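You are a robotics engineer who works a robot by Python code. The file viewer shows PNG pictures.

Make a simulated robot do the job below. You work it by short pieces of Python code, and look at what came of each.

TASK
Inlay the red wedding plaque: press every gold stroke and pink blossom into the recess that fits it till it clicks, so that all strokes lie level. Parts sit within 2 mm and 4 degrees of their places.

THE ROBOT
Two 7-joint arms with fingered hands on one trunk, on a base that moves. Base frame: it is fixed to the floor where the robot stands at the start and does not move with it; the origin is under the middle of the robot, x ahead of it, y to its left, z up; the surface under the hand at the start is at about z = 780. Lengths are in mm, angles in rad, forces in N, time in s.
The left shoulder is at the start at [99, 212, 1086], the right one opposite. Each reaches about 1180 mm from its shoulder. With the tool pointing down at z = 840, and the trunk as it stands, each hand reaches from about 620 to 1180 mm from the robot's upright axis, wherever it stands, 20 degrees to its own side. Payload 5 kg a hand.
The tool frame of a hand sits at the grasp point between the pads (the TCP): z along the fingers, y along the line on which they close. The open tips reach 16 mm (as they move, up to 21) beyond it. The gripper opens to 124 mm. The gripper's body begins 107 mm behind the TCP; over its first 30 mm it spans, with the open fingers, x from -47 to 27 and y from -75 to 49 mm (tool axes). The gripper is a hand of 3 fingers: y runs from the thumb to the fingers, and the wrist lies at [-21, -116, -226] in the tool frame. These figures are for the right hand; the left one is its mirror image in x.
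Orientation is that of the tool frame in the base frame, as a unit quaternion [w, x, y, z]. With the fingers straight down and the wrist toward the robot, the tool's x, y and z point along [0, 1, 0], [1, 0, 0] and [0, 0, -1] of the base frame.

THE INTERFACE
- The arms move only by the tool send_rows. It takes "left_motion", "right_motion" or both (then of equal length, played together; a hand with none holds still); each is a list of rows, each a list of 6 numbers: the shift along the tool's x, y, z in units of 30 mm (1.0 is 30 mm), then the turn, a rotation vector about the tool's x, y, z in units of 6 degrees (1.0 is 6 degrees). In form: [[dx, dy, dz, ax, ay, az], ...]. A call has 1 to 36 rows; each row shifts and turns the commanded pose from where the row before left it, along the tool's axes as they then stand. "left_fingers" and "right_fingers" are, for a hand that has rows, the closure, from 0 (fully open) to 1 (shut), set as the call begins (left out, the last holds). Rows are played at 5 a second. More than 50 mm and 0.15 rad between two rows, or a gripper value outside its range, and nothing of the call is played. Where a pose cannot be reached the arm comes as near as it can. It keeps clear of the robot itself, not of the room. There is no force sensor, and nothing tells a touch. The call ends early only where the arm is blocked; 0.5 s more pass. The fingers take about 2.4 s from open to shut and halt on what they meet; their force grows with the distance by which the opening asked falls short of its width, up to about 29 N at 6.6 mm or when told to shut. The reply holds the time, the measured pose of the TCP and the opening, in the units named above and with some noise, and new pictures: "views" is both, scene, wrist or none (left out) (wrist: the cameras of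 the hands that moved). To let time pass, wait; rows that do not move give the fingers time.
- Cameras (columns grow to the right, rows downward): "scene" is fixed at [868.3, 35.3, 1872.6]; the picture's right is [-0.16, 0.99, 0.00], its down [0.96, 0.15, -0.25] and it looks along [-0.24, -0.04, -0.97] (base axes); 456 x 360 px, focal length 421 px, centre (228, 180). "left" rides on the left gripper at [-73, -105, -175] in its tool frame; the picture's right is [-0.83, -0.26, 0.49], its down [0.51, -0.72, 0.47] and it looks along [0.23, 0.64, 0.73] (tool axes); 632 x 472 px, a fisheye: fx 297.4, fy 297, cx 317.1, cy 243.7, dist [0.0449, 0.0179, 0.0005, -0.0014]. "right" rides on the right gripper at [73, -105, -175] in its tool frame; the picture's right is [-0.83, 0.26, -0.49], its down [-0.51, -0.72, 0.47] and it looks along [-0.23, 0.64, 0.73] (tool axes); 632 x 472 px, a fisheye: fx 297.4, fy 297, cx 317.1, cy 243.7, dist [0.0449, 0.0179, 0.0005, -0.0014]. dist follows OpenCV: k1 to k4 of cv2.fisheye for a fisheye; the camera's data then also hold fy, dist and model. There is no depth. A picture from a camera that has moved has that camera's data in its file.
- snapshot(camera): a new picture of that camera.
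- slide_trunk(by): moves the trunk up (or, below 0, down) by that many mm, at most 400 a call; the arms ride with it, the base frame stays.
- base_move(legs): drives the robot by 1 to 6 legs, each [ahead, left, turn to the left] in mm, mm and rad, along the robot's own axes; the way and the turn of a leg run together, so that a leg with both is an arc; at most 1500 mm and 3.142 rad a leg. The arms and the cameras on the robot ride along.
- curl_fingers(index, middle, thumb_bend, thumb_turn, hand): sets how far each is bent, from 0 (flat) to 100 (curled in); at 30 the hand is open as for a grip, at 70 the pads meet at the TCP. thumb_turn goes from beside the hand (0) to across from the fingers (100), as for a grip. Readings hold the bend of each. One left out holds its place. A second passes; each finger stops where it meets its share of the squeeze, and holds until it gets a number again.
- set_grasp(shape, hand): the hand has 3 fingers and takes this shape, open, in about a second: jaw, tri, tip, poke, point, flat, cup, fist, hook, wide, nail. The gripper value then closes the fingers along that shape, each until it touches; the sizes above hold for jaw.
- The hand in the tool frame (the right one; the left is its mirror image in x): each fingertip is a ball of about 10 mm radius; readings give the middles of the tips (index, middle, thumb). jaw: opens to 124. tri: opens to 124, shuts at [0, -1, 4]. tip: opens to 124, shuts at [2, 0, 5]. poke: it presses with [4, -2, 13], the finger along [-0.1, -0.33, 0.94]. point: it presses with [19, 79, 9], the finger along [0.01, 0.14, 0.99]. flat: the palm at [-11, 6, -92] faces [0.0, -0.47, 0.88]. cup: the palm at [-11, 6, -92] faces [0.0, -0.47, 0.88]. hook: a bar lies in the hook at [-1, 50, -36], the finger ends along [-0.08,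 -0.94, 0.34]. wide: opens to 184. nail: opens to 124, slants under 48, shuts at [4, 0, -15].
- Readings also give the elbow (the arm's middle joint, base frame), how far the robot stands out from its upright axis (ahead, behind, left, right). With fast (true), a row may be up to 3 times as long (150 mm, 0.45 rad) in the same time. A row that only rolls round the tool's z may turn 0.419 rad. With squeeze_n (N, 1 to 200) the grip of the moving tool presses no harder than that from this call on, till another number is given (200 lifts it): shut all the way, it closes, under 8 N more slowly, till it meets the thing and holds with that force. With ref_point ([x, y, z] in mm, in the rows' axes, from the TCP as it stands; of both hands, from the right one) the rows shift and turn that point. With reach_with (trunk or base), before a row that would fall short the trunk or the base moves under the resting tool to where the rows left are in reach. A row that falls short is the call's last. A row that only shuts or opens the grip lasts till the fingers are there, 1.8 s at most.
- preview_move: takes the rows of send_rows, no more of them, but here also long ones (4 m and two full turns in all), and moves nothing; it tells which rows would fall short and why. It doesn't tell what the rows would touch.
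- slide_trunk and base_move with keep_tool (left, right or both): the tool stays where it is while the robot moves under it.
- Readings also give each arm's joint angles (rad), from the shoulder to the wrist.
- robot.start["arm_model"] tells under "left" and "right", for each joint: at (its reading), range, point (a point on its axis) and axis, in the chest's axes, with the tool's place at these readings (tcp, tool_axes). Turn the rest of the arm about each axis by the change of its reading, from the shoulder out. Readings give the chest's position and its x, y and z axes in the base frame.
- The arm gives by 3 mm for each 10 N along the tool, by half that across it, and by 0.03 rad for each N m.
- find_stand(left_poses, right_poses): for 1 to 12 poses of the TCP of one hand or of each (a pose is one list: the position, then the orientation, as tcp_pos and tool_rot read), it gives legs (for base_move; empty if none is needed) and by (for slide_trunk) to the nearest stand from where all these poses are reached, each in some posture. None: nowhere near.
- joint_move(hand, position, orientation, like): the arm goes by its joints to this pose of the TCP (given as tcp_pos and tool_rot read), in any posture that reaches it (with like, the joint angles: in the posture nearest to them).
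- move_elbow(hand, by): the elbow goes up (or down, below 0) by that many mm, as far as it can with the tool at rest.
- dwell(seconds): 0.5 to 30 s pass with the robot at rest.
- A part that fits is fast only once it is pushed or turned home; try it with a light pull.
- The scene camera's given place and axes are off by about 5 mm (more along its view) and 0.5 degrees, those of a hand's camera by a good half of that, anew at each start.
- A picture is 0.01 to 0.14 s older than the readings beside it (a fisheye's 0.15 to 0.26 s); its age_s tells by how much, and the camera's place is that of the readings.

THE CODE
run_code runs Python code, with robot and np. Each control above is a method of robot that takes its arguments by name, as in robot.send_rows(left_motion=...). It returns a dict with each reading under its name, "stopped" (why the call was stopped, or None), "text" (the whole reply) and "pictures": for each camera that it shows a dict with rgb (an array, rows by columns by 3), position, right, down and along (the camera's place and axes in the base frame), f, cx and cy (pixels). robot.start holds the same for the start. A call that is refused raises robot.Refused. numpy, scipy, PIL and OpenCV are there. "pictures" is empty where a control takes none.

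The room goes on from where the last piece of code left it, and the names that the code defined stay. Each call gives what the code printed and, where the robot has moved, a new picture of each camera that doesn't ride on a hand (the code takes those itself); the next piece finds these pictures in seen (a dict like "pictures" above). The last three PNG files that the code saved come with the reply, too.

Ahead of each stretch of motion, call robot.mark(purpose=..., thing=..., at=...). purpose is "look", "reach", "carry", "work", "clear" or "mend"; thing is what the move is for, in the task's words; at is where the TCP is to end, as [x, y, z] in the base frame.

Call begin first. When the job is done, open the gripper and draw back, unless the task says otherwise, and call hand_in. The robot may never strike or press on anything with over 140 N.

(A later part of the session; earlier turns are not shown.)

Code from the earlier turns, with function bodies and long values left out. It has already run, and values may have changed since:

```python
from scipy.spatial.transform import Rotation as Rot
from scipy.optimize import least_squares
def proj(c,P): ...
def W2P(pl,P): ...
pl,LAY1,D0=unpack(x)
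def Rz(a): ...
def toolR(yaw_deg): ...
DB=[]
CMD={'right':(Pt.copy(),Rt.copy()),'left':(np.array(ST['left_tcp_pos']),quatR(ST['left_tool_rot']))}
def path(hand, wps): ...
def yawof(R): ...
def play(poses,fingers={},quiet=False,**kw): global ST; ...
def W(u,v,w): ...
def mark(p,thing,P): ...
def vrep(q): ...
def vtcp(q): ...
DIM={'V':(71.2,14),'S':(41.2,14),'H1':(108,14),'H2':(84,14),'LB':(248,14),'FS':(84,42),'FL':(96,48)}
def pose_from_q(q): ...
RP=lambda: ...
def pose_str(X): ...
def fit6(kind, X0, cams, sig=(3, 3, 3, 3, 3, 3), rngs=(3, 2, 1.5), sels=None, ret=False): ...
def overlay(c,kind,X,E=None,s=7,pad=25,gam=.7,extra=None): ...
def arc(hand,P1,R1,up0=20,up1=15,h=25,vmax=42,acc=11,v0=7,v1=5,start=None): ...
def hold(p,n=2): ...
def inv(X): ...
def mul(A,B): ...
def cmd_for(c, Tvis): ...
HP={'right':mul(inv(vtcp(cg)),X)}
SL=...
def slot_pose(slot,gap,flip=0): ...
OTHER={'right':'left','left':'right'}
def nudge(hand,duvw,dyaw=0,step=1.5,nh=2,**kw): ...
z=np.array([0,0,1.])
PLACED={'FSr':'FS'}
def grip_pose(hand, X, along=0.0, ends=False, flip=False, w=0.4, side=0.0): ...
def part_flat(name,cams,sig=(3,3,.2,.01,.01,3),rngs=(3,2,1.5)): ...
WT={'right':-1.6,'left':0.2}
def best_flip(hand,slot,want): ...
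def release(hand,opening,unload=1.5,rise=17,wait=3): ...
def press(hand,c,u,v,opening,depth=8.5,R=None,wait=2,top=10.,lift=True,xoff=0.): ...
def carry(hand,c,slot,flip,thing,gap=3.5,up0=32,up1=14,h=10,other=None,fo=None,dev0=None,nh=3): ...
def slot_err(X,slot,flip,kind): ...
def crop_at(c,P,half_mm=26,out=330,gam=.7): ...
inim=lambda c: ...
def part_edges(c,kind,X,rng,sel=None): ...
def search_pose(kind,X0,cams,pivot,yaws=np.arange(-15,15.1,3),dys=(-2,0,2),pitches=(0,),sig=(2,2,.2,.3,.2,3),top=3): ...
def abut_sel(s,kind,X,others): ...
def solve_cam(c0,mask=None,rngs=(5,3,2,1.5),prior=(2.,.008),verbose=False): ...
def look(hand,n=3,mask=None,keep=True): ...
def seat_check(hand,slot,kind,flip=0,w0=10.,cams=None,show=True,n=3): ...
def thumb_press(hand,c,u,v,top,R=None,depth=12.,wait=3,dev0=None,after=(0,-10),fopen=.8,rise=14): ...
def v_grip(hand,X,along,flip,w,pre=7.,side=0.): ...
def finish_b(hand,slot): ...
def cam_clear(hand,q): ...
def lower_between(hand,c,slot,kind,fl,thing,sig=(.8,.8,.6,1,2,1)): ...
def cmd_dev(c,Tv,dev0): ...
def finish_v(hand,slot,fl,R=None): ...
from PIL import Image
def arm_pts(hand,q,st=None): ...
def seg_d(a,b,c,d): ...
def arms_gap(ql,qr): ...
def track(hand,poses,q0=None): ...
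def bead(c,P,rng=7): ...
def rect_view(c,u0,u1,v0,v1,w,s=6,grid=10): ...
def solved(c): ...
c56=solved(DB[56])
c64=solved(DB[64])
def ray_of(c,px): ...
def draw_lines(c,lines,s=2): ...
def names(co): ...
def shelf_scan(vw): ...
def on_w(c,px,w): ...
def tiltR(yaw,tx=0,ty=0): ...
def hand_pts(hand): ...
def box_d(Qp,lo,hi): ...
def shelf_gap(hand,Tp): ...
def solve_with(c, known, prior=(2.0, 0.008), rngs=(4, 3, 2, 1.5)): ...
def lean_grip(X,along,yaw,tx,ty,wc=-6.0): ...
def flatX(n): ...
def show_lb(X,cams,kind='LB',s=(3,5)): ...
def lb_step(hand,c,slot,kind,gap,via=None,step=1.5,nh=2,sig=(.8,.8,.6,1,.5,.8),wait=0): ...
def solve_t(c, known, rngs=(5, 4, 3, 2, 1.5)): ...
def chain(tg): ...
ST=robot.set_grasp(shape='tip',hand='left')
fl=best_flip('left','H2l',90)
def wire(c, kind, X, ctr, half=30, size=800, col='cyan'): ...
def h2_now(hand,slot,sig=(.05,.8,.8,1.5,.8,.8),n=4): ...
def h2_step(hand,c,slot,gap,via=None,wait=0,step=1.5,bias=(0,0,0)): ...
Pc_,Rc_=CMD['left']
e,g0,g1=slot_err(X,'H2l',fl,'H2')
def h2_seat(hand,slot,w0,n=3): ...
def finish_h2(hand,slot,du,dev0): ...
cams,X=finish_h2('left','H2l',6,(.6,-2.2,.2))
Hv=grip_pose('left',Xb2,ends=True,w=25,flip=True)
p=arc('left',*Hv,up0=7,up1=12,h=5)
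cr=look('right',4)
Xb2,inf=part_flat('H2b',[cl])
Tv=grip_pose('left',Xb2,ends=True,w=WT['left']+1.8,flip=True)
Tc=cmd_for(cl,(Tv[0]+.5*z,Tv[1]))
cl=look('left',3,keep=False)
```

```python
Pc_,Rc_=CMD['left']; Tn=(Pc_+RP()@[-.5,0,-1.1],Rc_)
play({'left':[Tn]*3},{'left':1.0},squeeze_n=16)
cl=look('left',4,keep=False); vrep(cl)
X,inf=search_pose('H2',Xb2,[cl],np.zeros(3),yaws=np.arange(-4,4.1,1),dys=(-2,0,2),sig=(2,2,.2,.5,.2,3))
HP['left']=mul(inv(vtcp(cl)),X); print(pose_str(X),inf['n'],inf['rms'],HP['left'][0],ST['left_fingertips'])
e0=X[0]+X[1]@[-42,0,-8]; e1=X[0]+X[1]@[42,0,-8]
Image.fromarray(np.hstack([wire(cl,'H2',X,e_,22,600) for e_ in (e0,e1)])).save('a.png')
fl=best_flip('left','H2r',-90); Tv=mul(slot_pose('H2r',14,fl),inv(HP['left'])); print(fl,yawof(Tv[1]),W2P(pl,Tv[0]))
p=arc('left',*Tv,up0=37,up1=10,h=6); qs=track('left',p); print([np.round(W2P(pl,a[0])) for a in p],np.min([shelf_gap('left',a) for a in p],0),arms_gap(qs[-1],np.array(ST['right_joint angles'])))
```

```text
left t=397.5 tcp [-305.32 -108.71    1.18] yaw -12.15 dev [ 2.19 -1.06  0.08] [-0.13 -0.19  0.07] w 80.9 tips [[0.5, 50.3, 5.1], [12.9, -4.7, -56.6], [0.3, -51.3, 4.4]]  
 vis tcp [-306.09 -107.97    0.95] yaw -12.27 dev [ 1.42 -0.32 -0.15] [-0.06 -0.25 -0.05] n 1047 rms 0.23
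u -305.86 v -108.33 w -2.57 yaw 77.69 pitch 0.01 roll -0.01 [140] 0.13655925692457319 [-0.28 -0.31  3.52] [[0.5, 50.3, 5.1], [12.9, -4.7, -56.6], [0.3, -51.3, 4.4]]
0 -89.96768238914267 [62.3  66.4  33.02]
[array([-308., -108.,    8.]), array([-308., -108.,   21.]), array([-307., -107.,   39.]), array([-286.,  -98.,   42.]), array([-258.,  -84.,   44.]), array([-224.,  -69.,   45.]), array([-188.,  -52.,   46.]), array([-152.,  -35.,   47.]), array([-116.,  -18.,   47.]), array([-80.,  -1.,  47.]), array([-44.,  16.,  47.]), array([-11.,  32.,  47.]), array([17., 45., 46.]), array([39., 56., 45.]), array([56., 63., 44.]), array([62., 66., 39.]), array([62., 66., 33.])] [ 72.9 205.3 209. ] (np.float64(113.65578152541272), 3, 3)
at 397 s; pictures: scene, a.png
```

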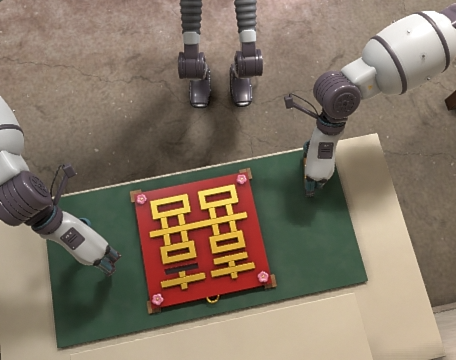

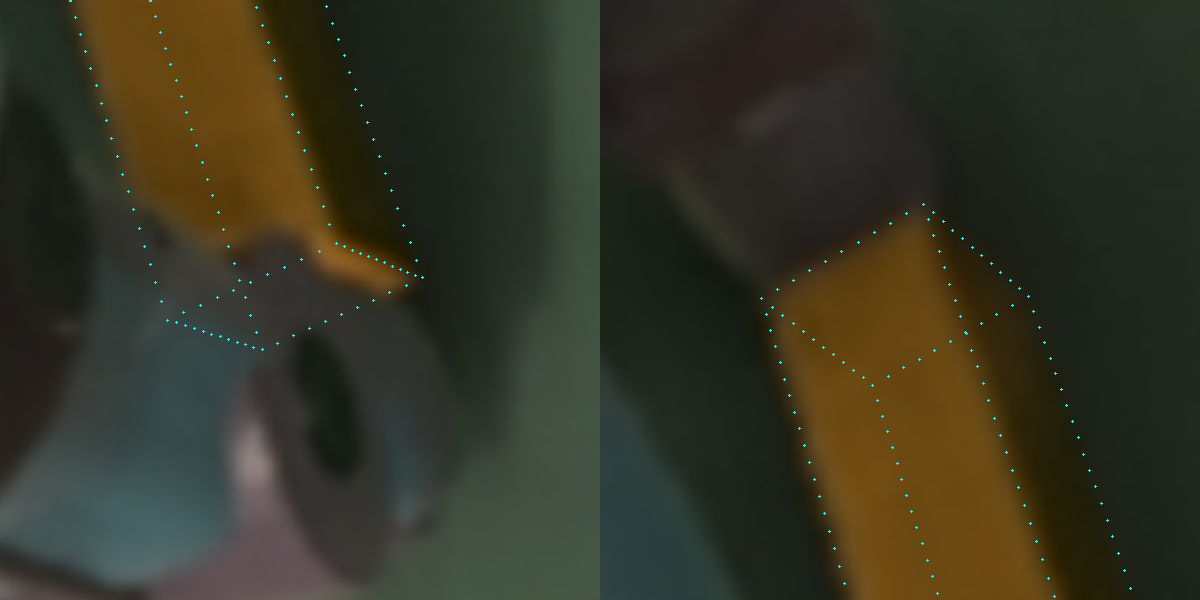

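```python
CUR={'H2r':'H2'}
HP['left']=(np.array([HP['left'][0][0],-0.55,HP['left'][0][2]]),HP['left'][1])
carry('left',cl,'H2r',fl,'last gold bar stroke',gap=14,up0=37,up1=10,h=6,dev0=(1.0,-1.4,.8),nh=3)
cl,X,cams=h2_now('left','H2r',sig=(.05,1.2,1.0,1.5,.8,1.2)); print(ST['left_fingertips'],HP['left'][0])
```

```text
left t=401.6 tcp [63.51 67.37 34.48] yaw -89.64 dev [ 1.97 -0.43  2.26] [-0.01 -0.1   0.28] w 76.8 tips [[-0.7, 48.9, 4.6], [13.2, -2.7, -71.1], [-0.3, -49.1, 3.5]]  
 vis tcp [62.93 66.86 33.08] yaw -89.74 dev [ 1.39 -0.94  0.86] [0.09 0.05 0.18] n 737 rms 0.30
 part u 62.37 v 66.54 w 29.78 yaw 0.12 pitch 0.02 roll 0.88 [144, 124] rms 0.10 slip [-0.    0.    0.22] [ 1.11 -0.22 -0.11] sd [0.05 0.11 0.23 0.5  0.45 0.22]
  corner err 0.77, gap 14.16..14.41
[[-0.7, 48.9, 4.6], [13.2, -2.7, -71.1], [-0.3, -49.1, 3.5]] [-0.28 -0.55  3.3 ]
at 402 s; pictures: scene, a.png
```

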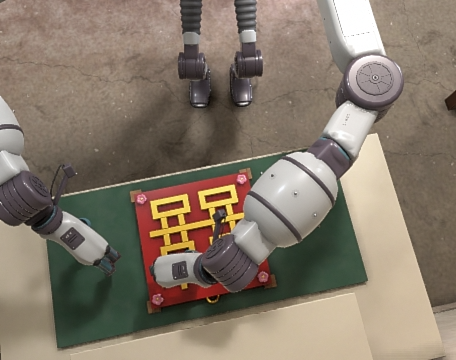

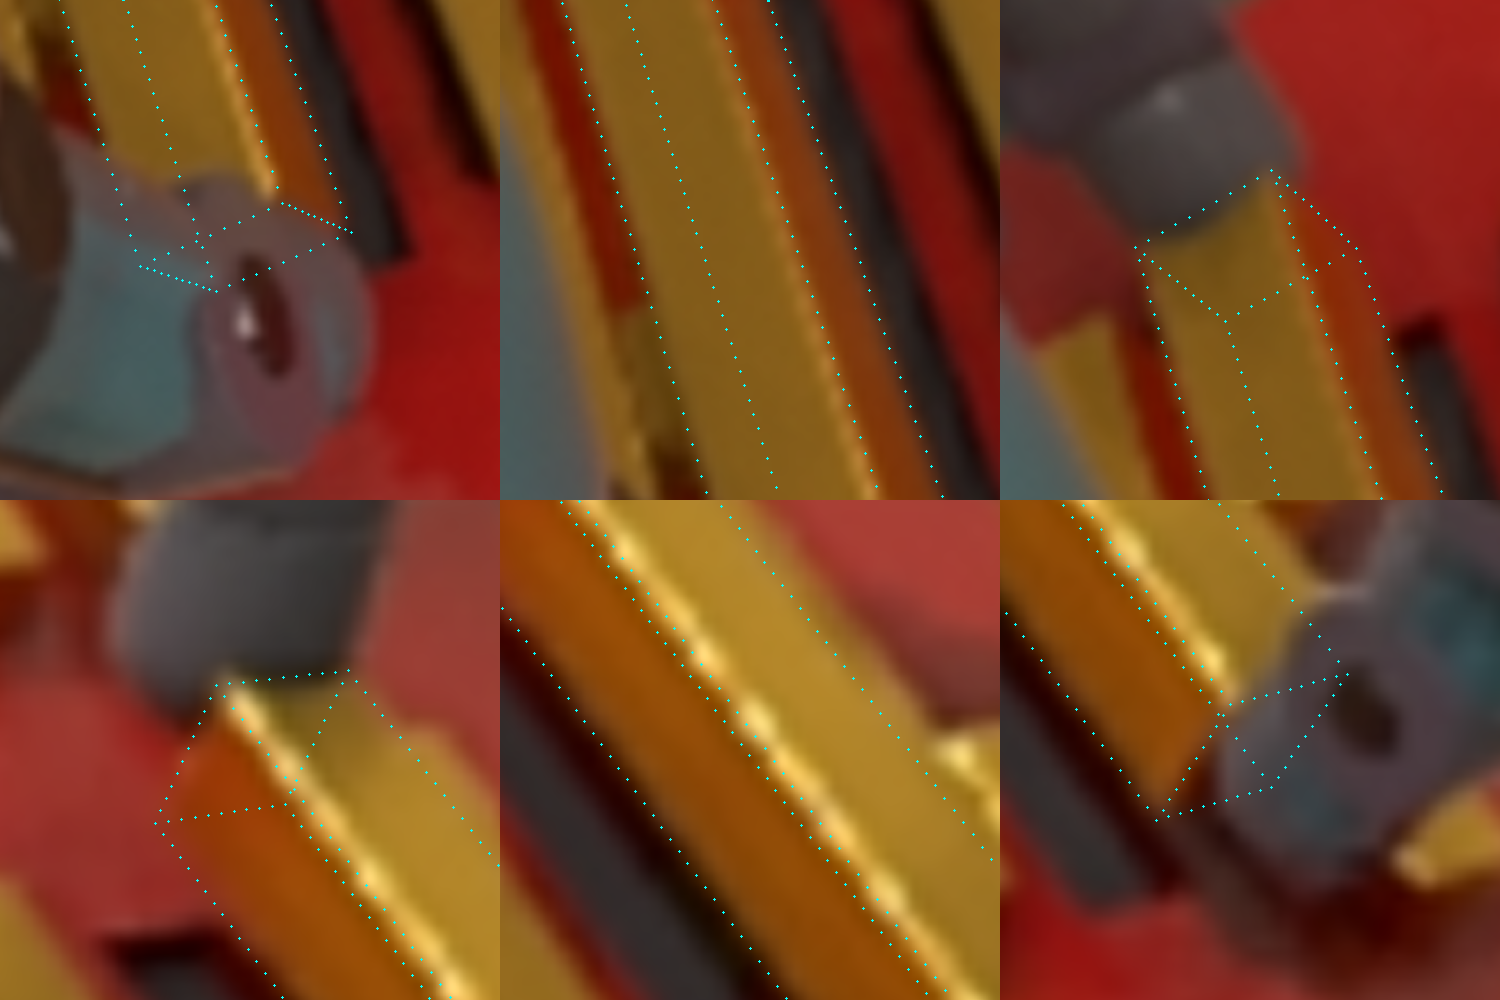

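```python
mark('work','last gold bar stroke into its recess',CMD['left'][0]-16*z)
Pc_,Rc_=CMD['left']; Rn=Rz(np.radians(-.12))@Rc_
play({'left':hold(hold(path('left',[(Pc_+RP()@[-.4,-1.4,-2.0],Rn,1.8)]),1)+[(Pc_+RP()@[-.4,dv,dw],Rn) for dv,dw in ((-1.4,-3.6),(-1.4,-5.2),(-1.2,-7),(-1.0,-8.9),(-.9,-10.8),(-.8,-12.6))],2)},quiet=True)
cl,X,cams=h2_now('left','H2r'); e,g0,g1=slot_err(X,'H2r',fl,'H2')
if e<1.0 and g1<3.5:
    cl,X,cams=h2_step('left',cl,'H2r',-2.0,via=min(.6,(g0+g1)/2),wait=0 if e<.5 else 1)
```

```text
vis tcp [63.73 65.68 19.77] yaw -90.15 dev [ 2.59 -1.32  0.15] [ 0.11  0.01 -0.11] n 705 rms 0.29
 part u 63.18 v 65.30 w 16.80 yaw -0.27 pitch 0.14 roll 1.85 [127, 150] rms 0.13 slip [ 0.   -0.06  0.32] [0.93 0.11 0.02] sd [0.05 0.1  0.22 0.53 0.43 0.21]
  corner err 1.17, gap 0.97..1.63
at 404 s; pictures: scene, a.png
```

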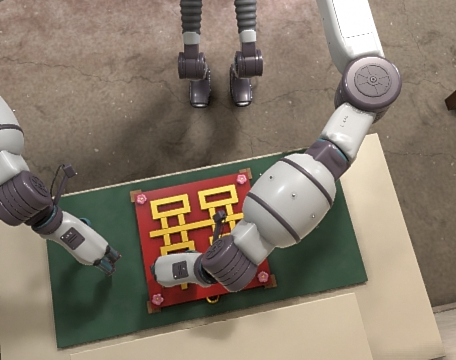

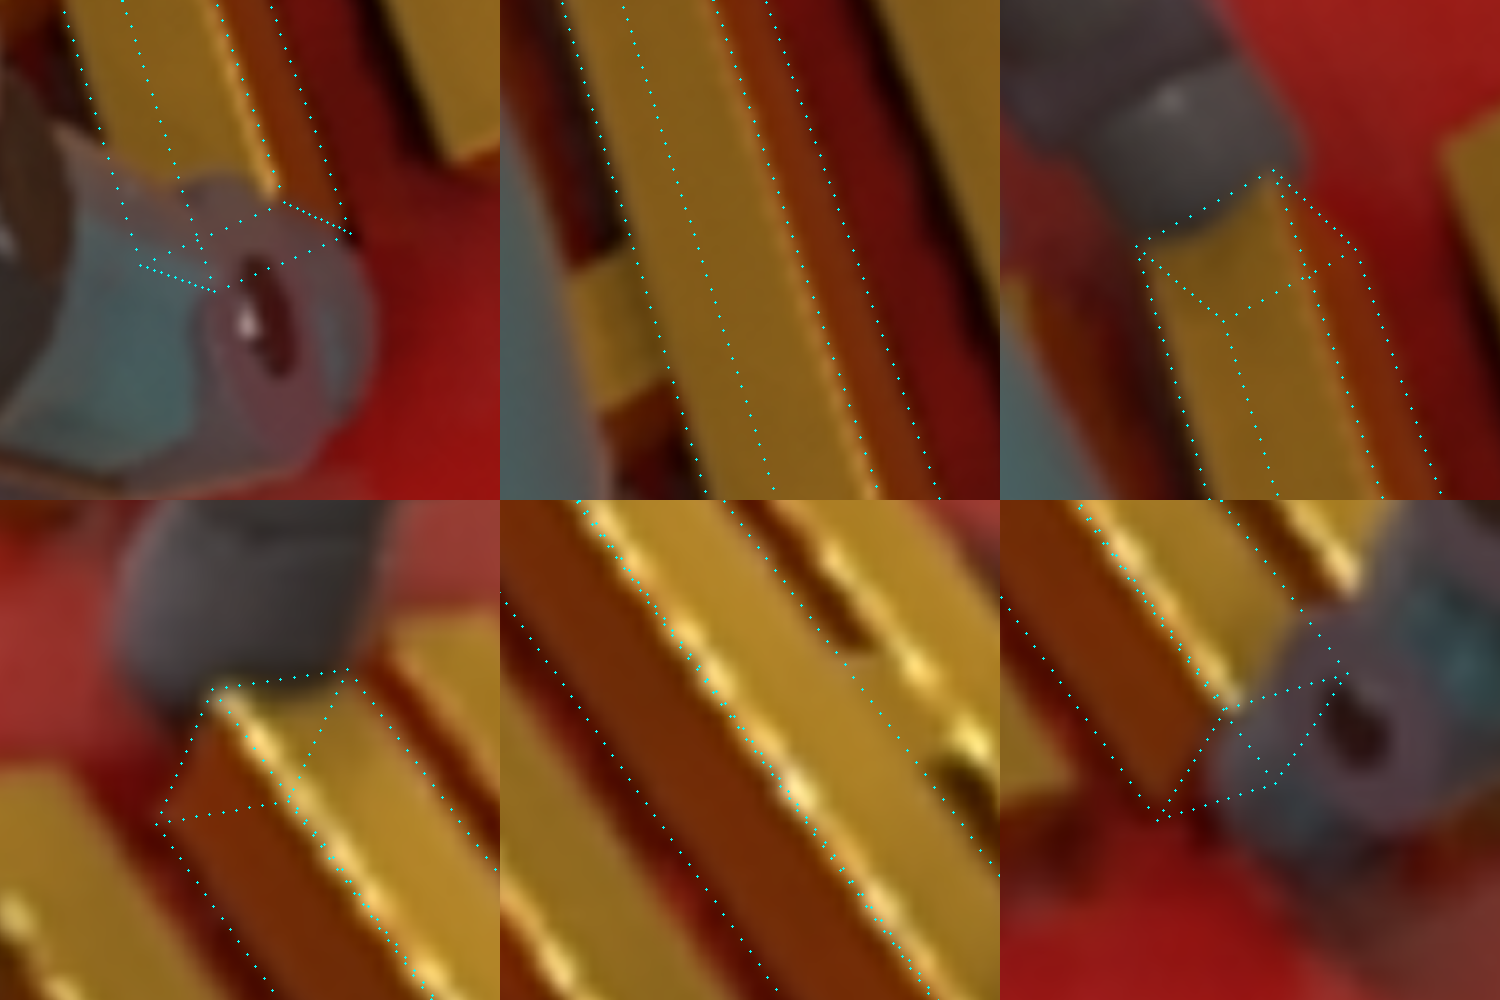

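```python
nudge('left',(-1.1,.6,0),.2,step=2,nh=2,quiet=True)
cl,X,cams=h2_now('left','H2r',sig=(.05,.6,.5,.6,.6,.6)); e,g0,g1=slot_err(X,'H2r',fl,'H2')
if e<.9:
    d_=np.array([62,66.0])-W2P(pl,X[0])[:2]; d_=np.clip(d_,-.7,.7)*.7; Pc_,Rc_=CMD['left']; dn=(g0+g1)/2+2.0
    play({'left':hold([(Pc_+RP()@[d_[0],d_[1],-dn*s_],Rc_) for s_ in (.15,.5,.8,1)],2)},quiet=True)
    cl,X,cams=h2_now('left','H2r',sig=(.05,.6,.5,.6,.6,.6))
```

```text
vis tcp [62.64 65.67 20.27] yaw -89.69 dev [ 2.6  -1.93  0.65] [ 0.09 -0.01  0.15] n 709 rms 0.30
 part u 62.09 v 65.32 w 17.20 yaw 0.23 pitch 0.20 roll 1.86 [126, 137] rms 0.11 slip [-0.    0.03 -0.09] [-0.01  0.08  0.04] sd [0.05 0.1  0.21 0.42 0.4  0.19]
  corner err 0.45, gap 1.34..2.08
 vis tcp [61.97 66.63 16.74] yaw -89.66 dev [ 1.99 -1.45  0.83] [0.1  0.   0.17] n 709 rms 0.30
 part u 61.41 v 66.31 w 13.81 yaw 0.19 pitch 0.31 roll 2.22 [98, 101] rms 0.17 slip [0.   0.04 0.14] [ 0.37  0.09 -0.06] sd [0.05 0.1  0.21 0.49 0.4  0.2 ]
  corner err 0.96, gap -2.17..-1.18
at 406 s; pictures: scene, a.png
```

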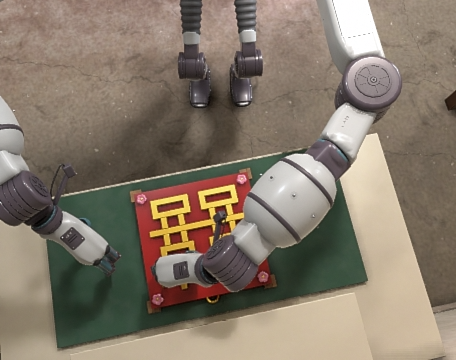

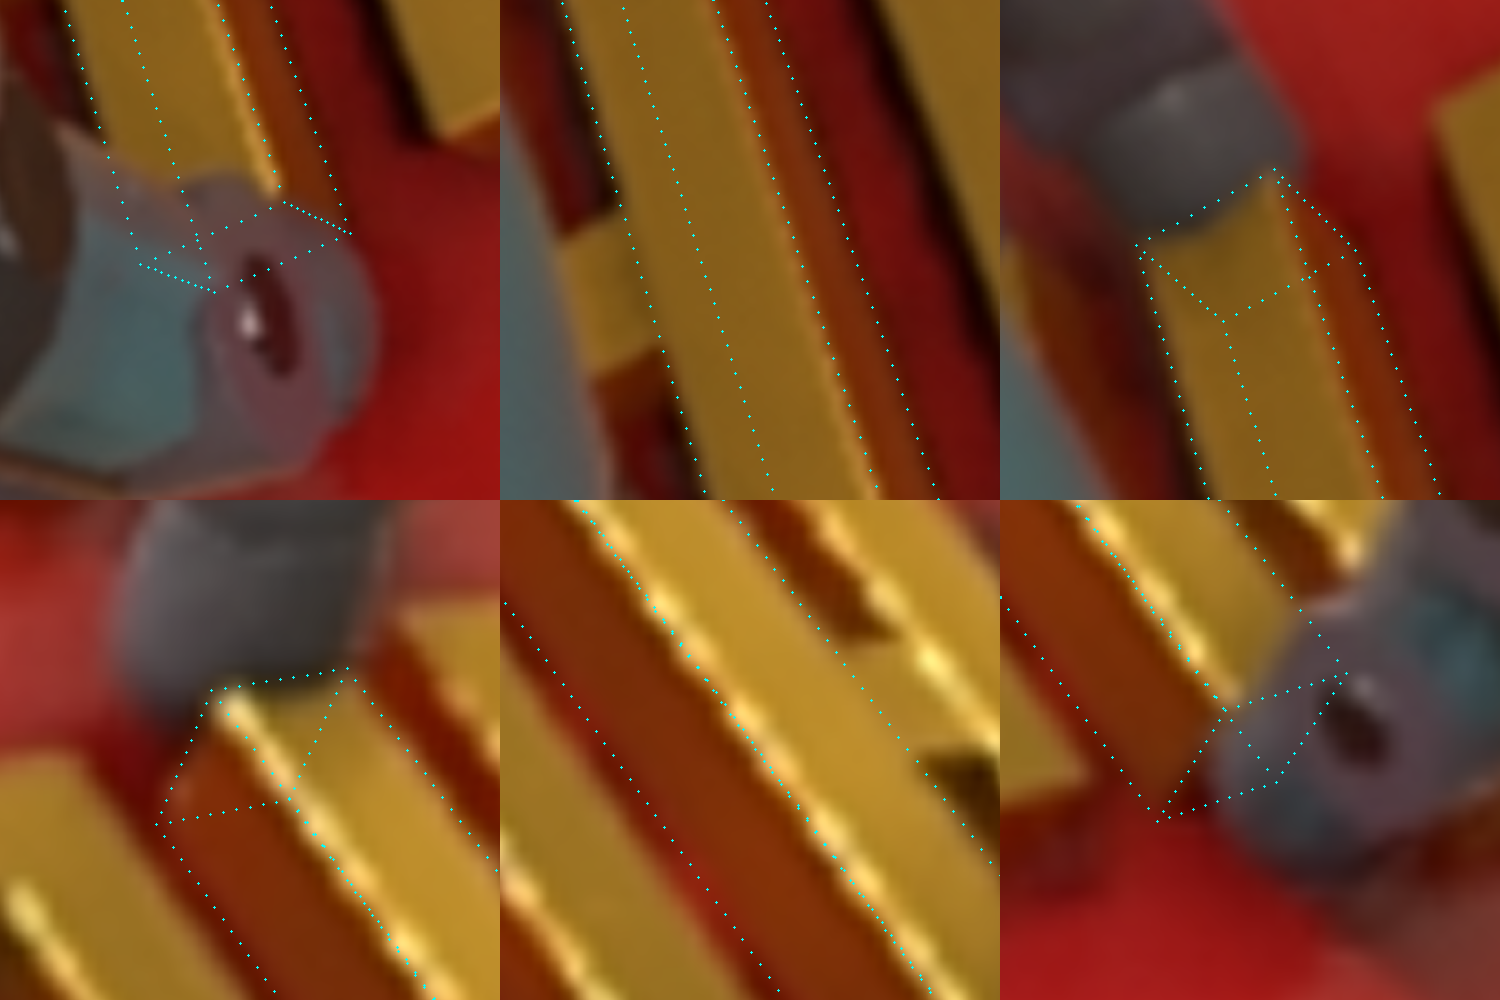

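```python
cams,X=finish_h2('left','H2r',-6,(1.8,-1.3,.6))
```

```text
left t=407.8 tcp [62.53 67.31 33.08] yaw -89.52 dev [ 2.55 -0.77 -0.83] [-0.03  0.01  0.32] w 90.7 tips [[-0.8, 56.3, 4.8], [12.9, -4.5, -57.0], [-0.1, -56.7, 3.7]]  
H2r u 61.91 v 66.19 w 10.59 yaw 0.19 pitch 0.09 roll 1.36 [116, 122] rms 0.17 sd [0.16 0.66 0.26]
left t=412.3 tcp [56.59 69.42 36.78] yaw -90.11 dev [1.9  0.02 1.68] [-0.   -0.02 -0.1 ] w 9.5 tips [[-2.9, 13.9, 4.7], [12.9, -4.5, -57.0], [-0.2, -15.2, 3.8]]  
H2r u 62.03 v 66.02 w 9.41 yaw 0.14 pitch -0.15 roll 1.44 [84, 123] rms 0.18 sd [0.17 0.72 0.27]
at 412 s; pictures: scene, a.png, b.png
```

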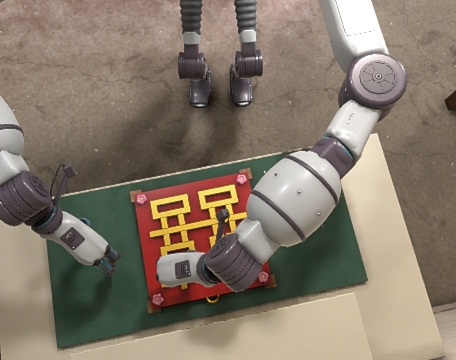

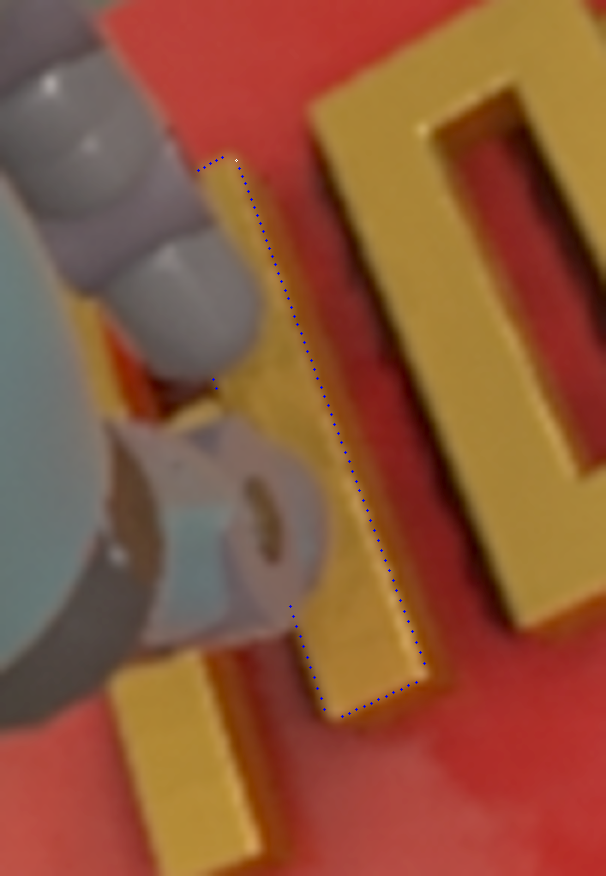

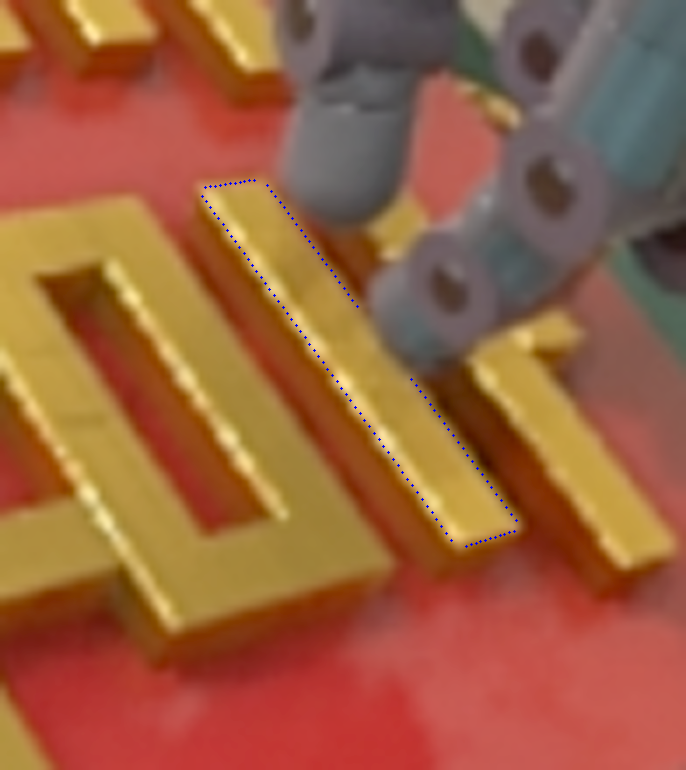

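```python
PLACED['H2r']='H2'; CUR={}
VW=[]
for c_ in DB:
    if c_['cam']=='scene' or not c_.get('lm') or 'cmd' not in c_: continue
    q_=solved(c_)
    if q_['nfit']>380 and np.linalg.norm(q_['dd'][:3])<3.5: VW.append(q_)
VW+=[cams[0],cams[1],c56,c64]
print(len(VW))
for s in ('Bnr','Bfr','Bnl','Bfl'):
    P0=W(SL[s][0],SL[s][1],9.2); obs=[]
    for c_ in VW:
        if s not in c_['raw']['lm'][0]: continue
        d_=P0-c_['position']; dist=np.linalg.norm(d_); el=np.degrees(np.arcsin(-d_[2]/dist))
        if dist>480 or d_@c_['along']<.45*dist: continue
        rng=3 if dist>330 else (4 if dist>260 else 6)
        b=bead(c_,P0,rng)
        if b is not None and np.linalg.norm(b[0]-proj(c_,P0))<3: obs.append((c_,b[0],dist,el,np.degrees(np.arctan2(*(RP().T@d_)[[1,0]]))))
    if not obs: print(s,'none'); continue
    f=lambda P:np.concatenate([(proj(c_,P)-uv)/.2 for c_,uv,*_ in obs]+[(P-P0)/np.array([.5,.5,5])])
    r=least_squares(f,P0,loss='soft_l1'); print(s,W2P(pl,r.x),len(obs),'rms px %.2f'%(np.sqrt(np.mean(r.fun[:-3]**2))*.2))
    print('    ',[(o[0]['raw']['cam'][0],round(o[2]),round(o[3]),round(o[4]),round(W2P(pl,least_squares(lambda P:np.r_[(proj(o[0],P)-o[1])/.2,(P-P0)/np.array([.05,.05,5])],P0).x)[2],1)) for o in obs])
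```

```text
44
Bnr [ 130.99 -126.      9.  ] 16 rms px 0.09
     [('l', 379, 31, 2, np.float64(9.1)), ('l', 377, 30, 2, np.float64(9.1)), ('l', 373, 29, 2, np.float64(9.0)), ('l', 371, 28, 2, np.float64(9.1)), ('l', 379, 31, 2, np.float64(9.2)), ('l', 375, 34, -6, np.float64(9.2)), ('l', 309, 30, 8, np.float64(8.9)), ('l', 306, 28, 6, np.float64(8.9)), ('l', 305, 27, 6, np.float64(8.9)), ('l', 306, 27, 6, np.float64(9.0)), ('l', 306, 27, 6, np.float64(8.9)), ('l', 338, 38, -6, np.float64(9.1)), ('r', 247, 65, 164, np.float64(8.9)), ('r', 247, 65, 164, np.float64(8.8)), ('l', 297, 43, -35, np.float64(9.3)), ('r', 247, 65, 164, np.float64(8.9))]
Bfr [130.81 125.95   9.09] 9 rms px 0.06
     [('r', 333, 39, 20, np.float64(9.0)), ('r', 333, 39, 20, np.float64(9.0)), ('l', 284, 45, 41, np.float64(9.0)), ('l', 276, 42, 41, np.float64(9.0)), ('l', 288, 45, 41, np.float64(8.9)), ('l', 280, 47, 51, np.float64(9.2)), ('r', 372, 37, 109, np.float64(9.1)), ('r', 372, 37, 110, np.float64(9.2)), ('r', 372, 37, 109, np.float64(9.1))]
Bnl [-131.02 -126.01    9.16] 28 rms px 0.13
     [('l', 206, 72, 11, np.float64(8.9)), ('l', 201, 71, 10, np.float64(8.8)), ('l', 191, 70, 8, np.float64(9.0)), ('l', 187, 70, 9, np.float64(8.8)), ('l', 204, 71, 9, np.float64(8.8)), ('l', 216, 74, -33, np.float64(9.4)), ('l', 157, 77, 84, np.float64(8.7)), ('l', 146, 78, 76, np.float64(8.6)), ('l', 143, 78, 76, np.float64(8.7)), ('l', 143, 78, 73, np.float64(8.7)), ('l', 143, 78, 73, np.float64(8.5)), ('l', 209, 82, -82, np.float64(9.9)), ('l', 362, 33, -9, np.float64(9.1)), ('r', 211, 72, 159, np.float64(9.4)), ('r', 207, 74, 161, np.float64(9.1)), ('r', 207, 74, 161, np.float64(9.1)), ('r', 212, 73, 164, np.float64(9.3)), ('r', 211, 72, 163, np.float64(9.3)), ('r', 205, 72, 161, np.float64(9.3)), ('r',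 198, 71, 162, np.float64(9.2)), ('r', 213, 73, 161, np.float64(9.2)), ('r', 220, 74, 165, np.float64(9.2)), ('l', 350, 29, -10, np.float64(9.2)), ('r', 426, 32, 176, np.float64(9.3)), ('l', 250, 50, 39, np.float64(9.1)), ('r', 426, 32, 176, np.float64(9.3)), ('r', 426, 32, 176, np.float64(9.4)), ('l', 204, 56, 89, np.float64(9.5))]
Bfl [-131.04  125.86    9.3 ] 35 rms px 0.13
     [('l', 334, 36, 77, np.float64(9.5)), ('l', 331, 35, 76, np.float64(9.3)), ('l', 323, 34, 76, np.float64(9.2)), ('l', 322, 33, 76, np.float64(9.3)), ('l', 332, 36, 76, np.float64(9.3)), ('l', 307, 43, 77, np.float64(9.3)), ('l', 223, 34, 26, np.float64(9.2)), ('l', 326, 28, 89, np.float64(9.1)), ('l', 315, 27, 89, np.float64(9.1)), ('l', 315, 26, 88, np.float64(9.2)), ('l', 314, 26, 88, np.float64(9.3)), ('l', 314, 27, 88, np.float64(9.2)), ('l', 303, 43, 89, np.float64(9.6)), ('l', 412, 28, 34, np.float64(9.5)), ('r', 228, 67, 102, np.float64(9.0)), ('r', 228, 67, 102, np.float64(8.9)), ('r', 346, 35, 102, np.float64(9.1)), ('r', 340, 36, 101, np.float64(9.2)), ('r', 340, 36, 101, np.float64(9.2)), ('r', 342, 36, 103, np.float64(9.3)), ('r', 343, 36, 103, np.float64(9.1)), ('r', 340, 35, 103, np.float64(9.2)), ('r', 335, 34, 102, np.float64(9.2)), ('r', 346, 36, 102, np.float64(9.2)), ('r', 346, 38, 102, np.float64(9.3)), ('r', 292, 45, 137, np.float64(9.2)), ('r', 290, 44, 137, np.float64(9.2)), ('r', 287, 43, 137, np.float64(9.2)), ('r', 286, 43, 137, np.float64(9.3)), ('r', 281, 42, 137, np.float64(9.2)), ('r', 293, 44, 137, np.float64(9.2)), ('r', 286, 46, 126, np.float64(9.2)), ('l', 399, 25, 33, np.float64(9.5)), ('l', 420, 27, 71, np.float64(9.2)), ('l', 403, 25, 90, np.float64(9.5))]
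at 412 s; pictures: none, as the robot has not moved
```

```python
pL=arc('left',W(-255,-45,115),toolR(-40),up0=22,up1=0.1,h=0); pR=arc('right',W(255,-45,115),toolR(38),up0=15,up1=0.1,h=0)
print([np.round(W2P(pl,a[0])) for a in pL],np.min([shelf_gap('left',a) for a in pL],0))
mark('clear','finished wedding plaque',pL[-1][0])
play({'left':hold(pL,3),'right':hold(pR,3)},{'left':0.,'right':0.},squeeze_n=200)
cl=look('left',8,keep=False); cr=look('right',8,keep=False); vrep(cl); vrep(cr)
late=[v for v in VW if len(v['raw']['lm'][0])>=15 and not v['raw']['lm'][1]]
for s,k in PLACED.items():
    if k=='B': continue
    vs_=[cl,cr]+[v for v in late if s in v['raw']['lm'][0]]
    u,v_,a=SL[s]; X0=pose_from_q([u,v_,np.radians(a),10.1]); sel=abut_sel(s,k,X0,PLACED)
    X,inf=fit6(k,X0,vs_,(.5,.5,3,.5,1.5,.5),sels=[sel]*len(vs_)); l_=DIM[k][0]/2
    ends=[W2P(pl,X[0]+X[1]@[e*l_,0,0])[2] for e in (-1,1)]; q=W2P(pl,X[0])
    print('%-4s du %.2f dv %.2f w %.2f ends %.2f %.2f  yaw err %.2f n %d'%(s,q[0]-u,q[1]-v_,q[2],*ends,np.degrees(Rot.from_matrix(X0[1].T@X[1]).as_rotvec()[2]),sum(inf['n'])))
Image.fromarray(crop_at(cr,W(0,0,5),380,1100)).save('a.png'); Image.fromarray(crop_at(cl,W(0,0,5),380,1100)).save('b.png')
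```

```text
[array([55., 69., 42.]), array([55., 69., 57.]), array([45., 66., 74.]), array([21., 57., 86.]), array([-10.,  46.,  95.]), array([-47.,  32., 102.]), array([-86.,  17., 106.]), array([-124.,    3.,  110.]), array([-162.,  -11.,  112.]), array([-193.,  -22.,  114.]), array([-218.,  -31.,  115.]), array([-237.,  -38.,  115.]), array([-249.,  -43.,  115.]), array([-255.,  -45.,  115.])] [ 75.5 195.5 210. ]
left t=415.7 tcp [-253.03  -45.95  117.18] yaw -40.13 dev [ 1.97 -0.95  2.18] [-0.05 -0.32 -0.13] w 118.9 tips [[-0.3, 70.9, 3.4], [12.9, -4.5, -57.0], [0.1, -71.8, 2.6]]  
right t=415.7 tcp [255.92 -44.19 113.78] yaw 37.92 dev [ 0.92  0.81 -1.22] [ 0.22 -0.06 -0.08] w 117.5 tips [[9.6, 71.3, 4.3], [-16.3, 71.9, 5.1], [0.2, -72.6, 1.9]]  
 vis tcp [-254.04  -45.38  115.54] yaw -40.19 dev [ 0.96 -0.38  0.54] [ 0.   -0.24 -0.19] n 1259 rms 0.21
 vis tcp [254.37 -44.96 113.  ] yaw 37.86 dev [-0.63  0.04 -2.  ] [ 0.06 -0.16 -0.14] n 1271 rms 0.27
FSr  du -0.07 dv -0.09 w 9.57 ends 9.55 9.58  yaw err -0.06 n 1373
FLl  du -0.06 dv 0.04 w 9.58 ends 9.47 9.68  yaw err -0.00 n 1718
FLr  du -0.04 dv -0.01 w 9.48 ends 9.41 9.55  yaw err 0.14 n 1706
Sl   du -0.11 dv 0.18 w 9.69 ends 9.74 9.64  yaw err -0.00 n 325
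V3   du 0.02 dv 0.00 w 9.60 ends 9.59 9.61  yaw err 0.02 n 666
V4   du -0.02 dv 0.00 w 9.52 ends 9.55 9.50  yaw err -0.48 n 654
Sr   du -0.11 dv 0.15 w 9.57 ends 9.66 9.49  yaw err -0.12 n 301
FSl  du -0.00 dv -0.01 w 9.62 ends 9.54 9.71  yaw err 0.01 n 1393
V1   du -0.04 dv 0.00 w 9.62 ends 9.60 9.64  yaw err -0.03 n 666
V2   du -0.05 dv 0.00 w 9.58 ends 9.59 9.58  yaw err -0.22 n 668
LB   du -0.00 dv -0.06 w 9.66 ends 9.58 9.74  yaw err 0.09 n 1558
H1r  du 0.00 dv -0.20 w 9.56 ends 9.47 9.65  yaw err 0.18 n 829
H1l  du 0.02 dv -0.27 w 9.59 ends 9.53 9.65  yaw err -0.19 n 697
H2l  du -0.02 dv -0.29 w 9.68 ends 9.50 9.86  yaw err 0.11 n 469
H2r  du -0.01 dv -0.23 w 9.65 ends 9.65 9.64  yaw err 0.15 n 236
at 419 s; pictures: scene, a.png, b.png
```

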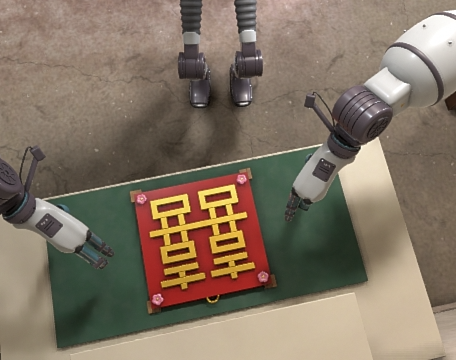

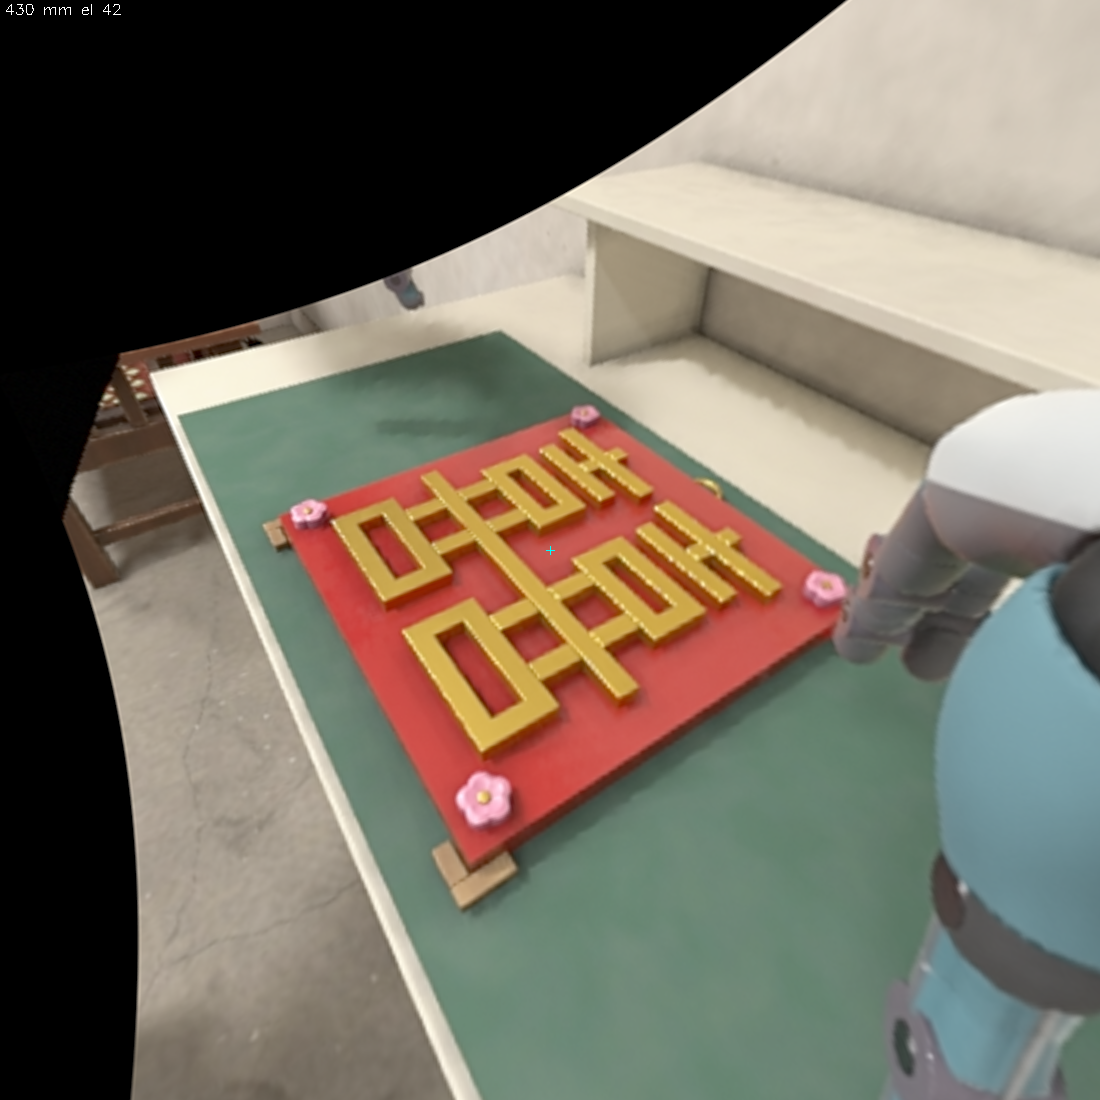

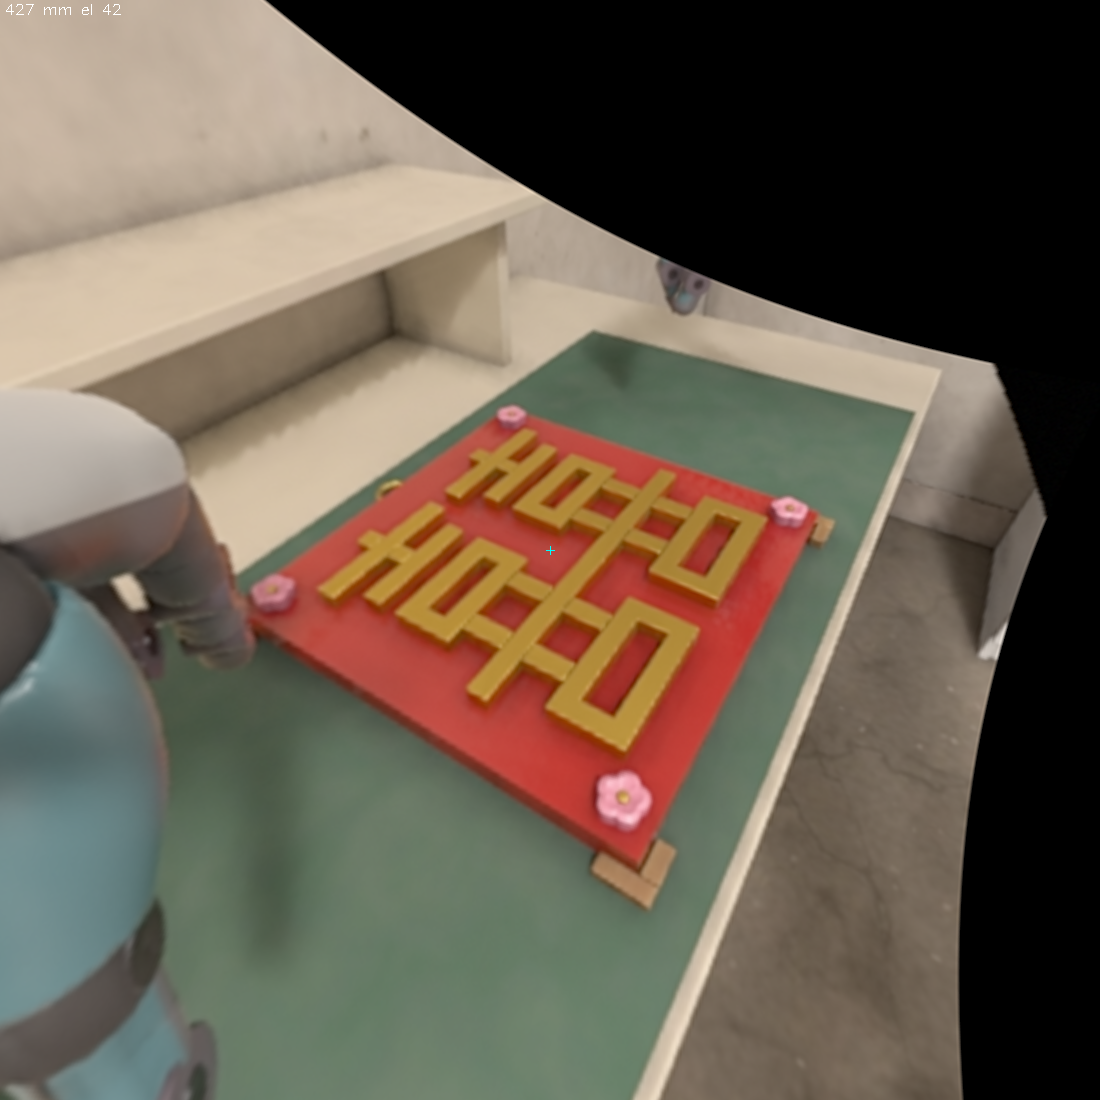

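Request:
hand_in()

```text
Handed in.
```

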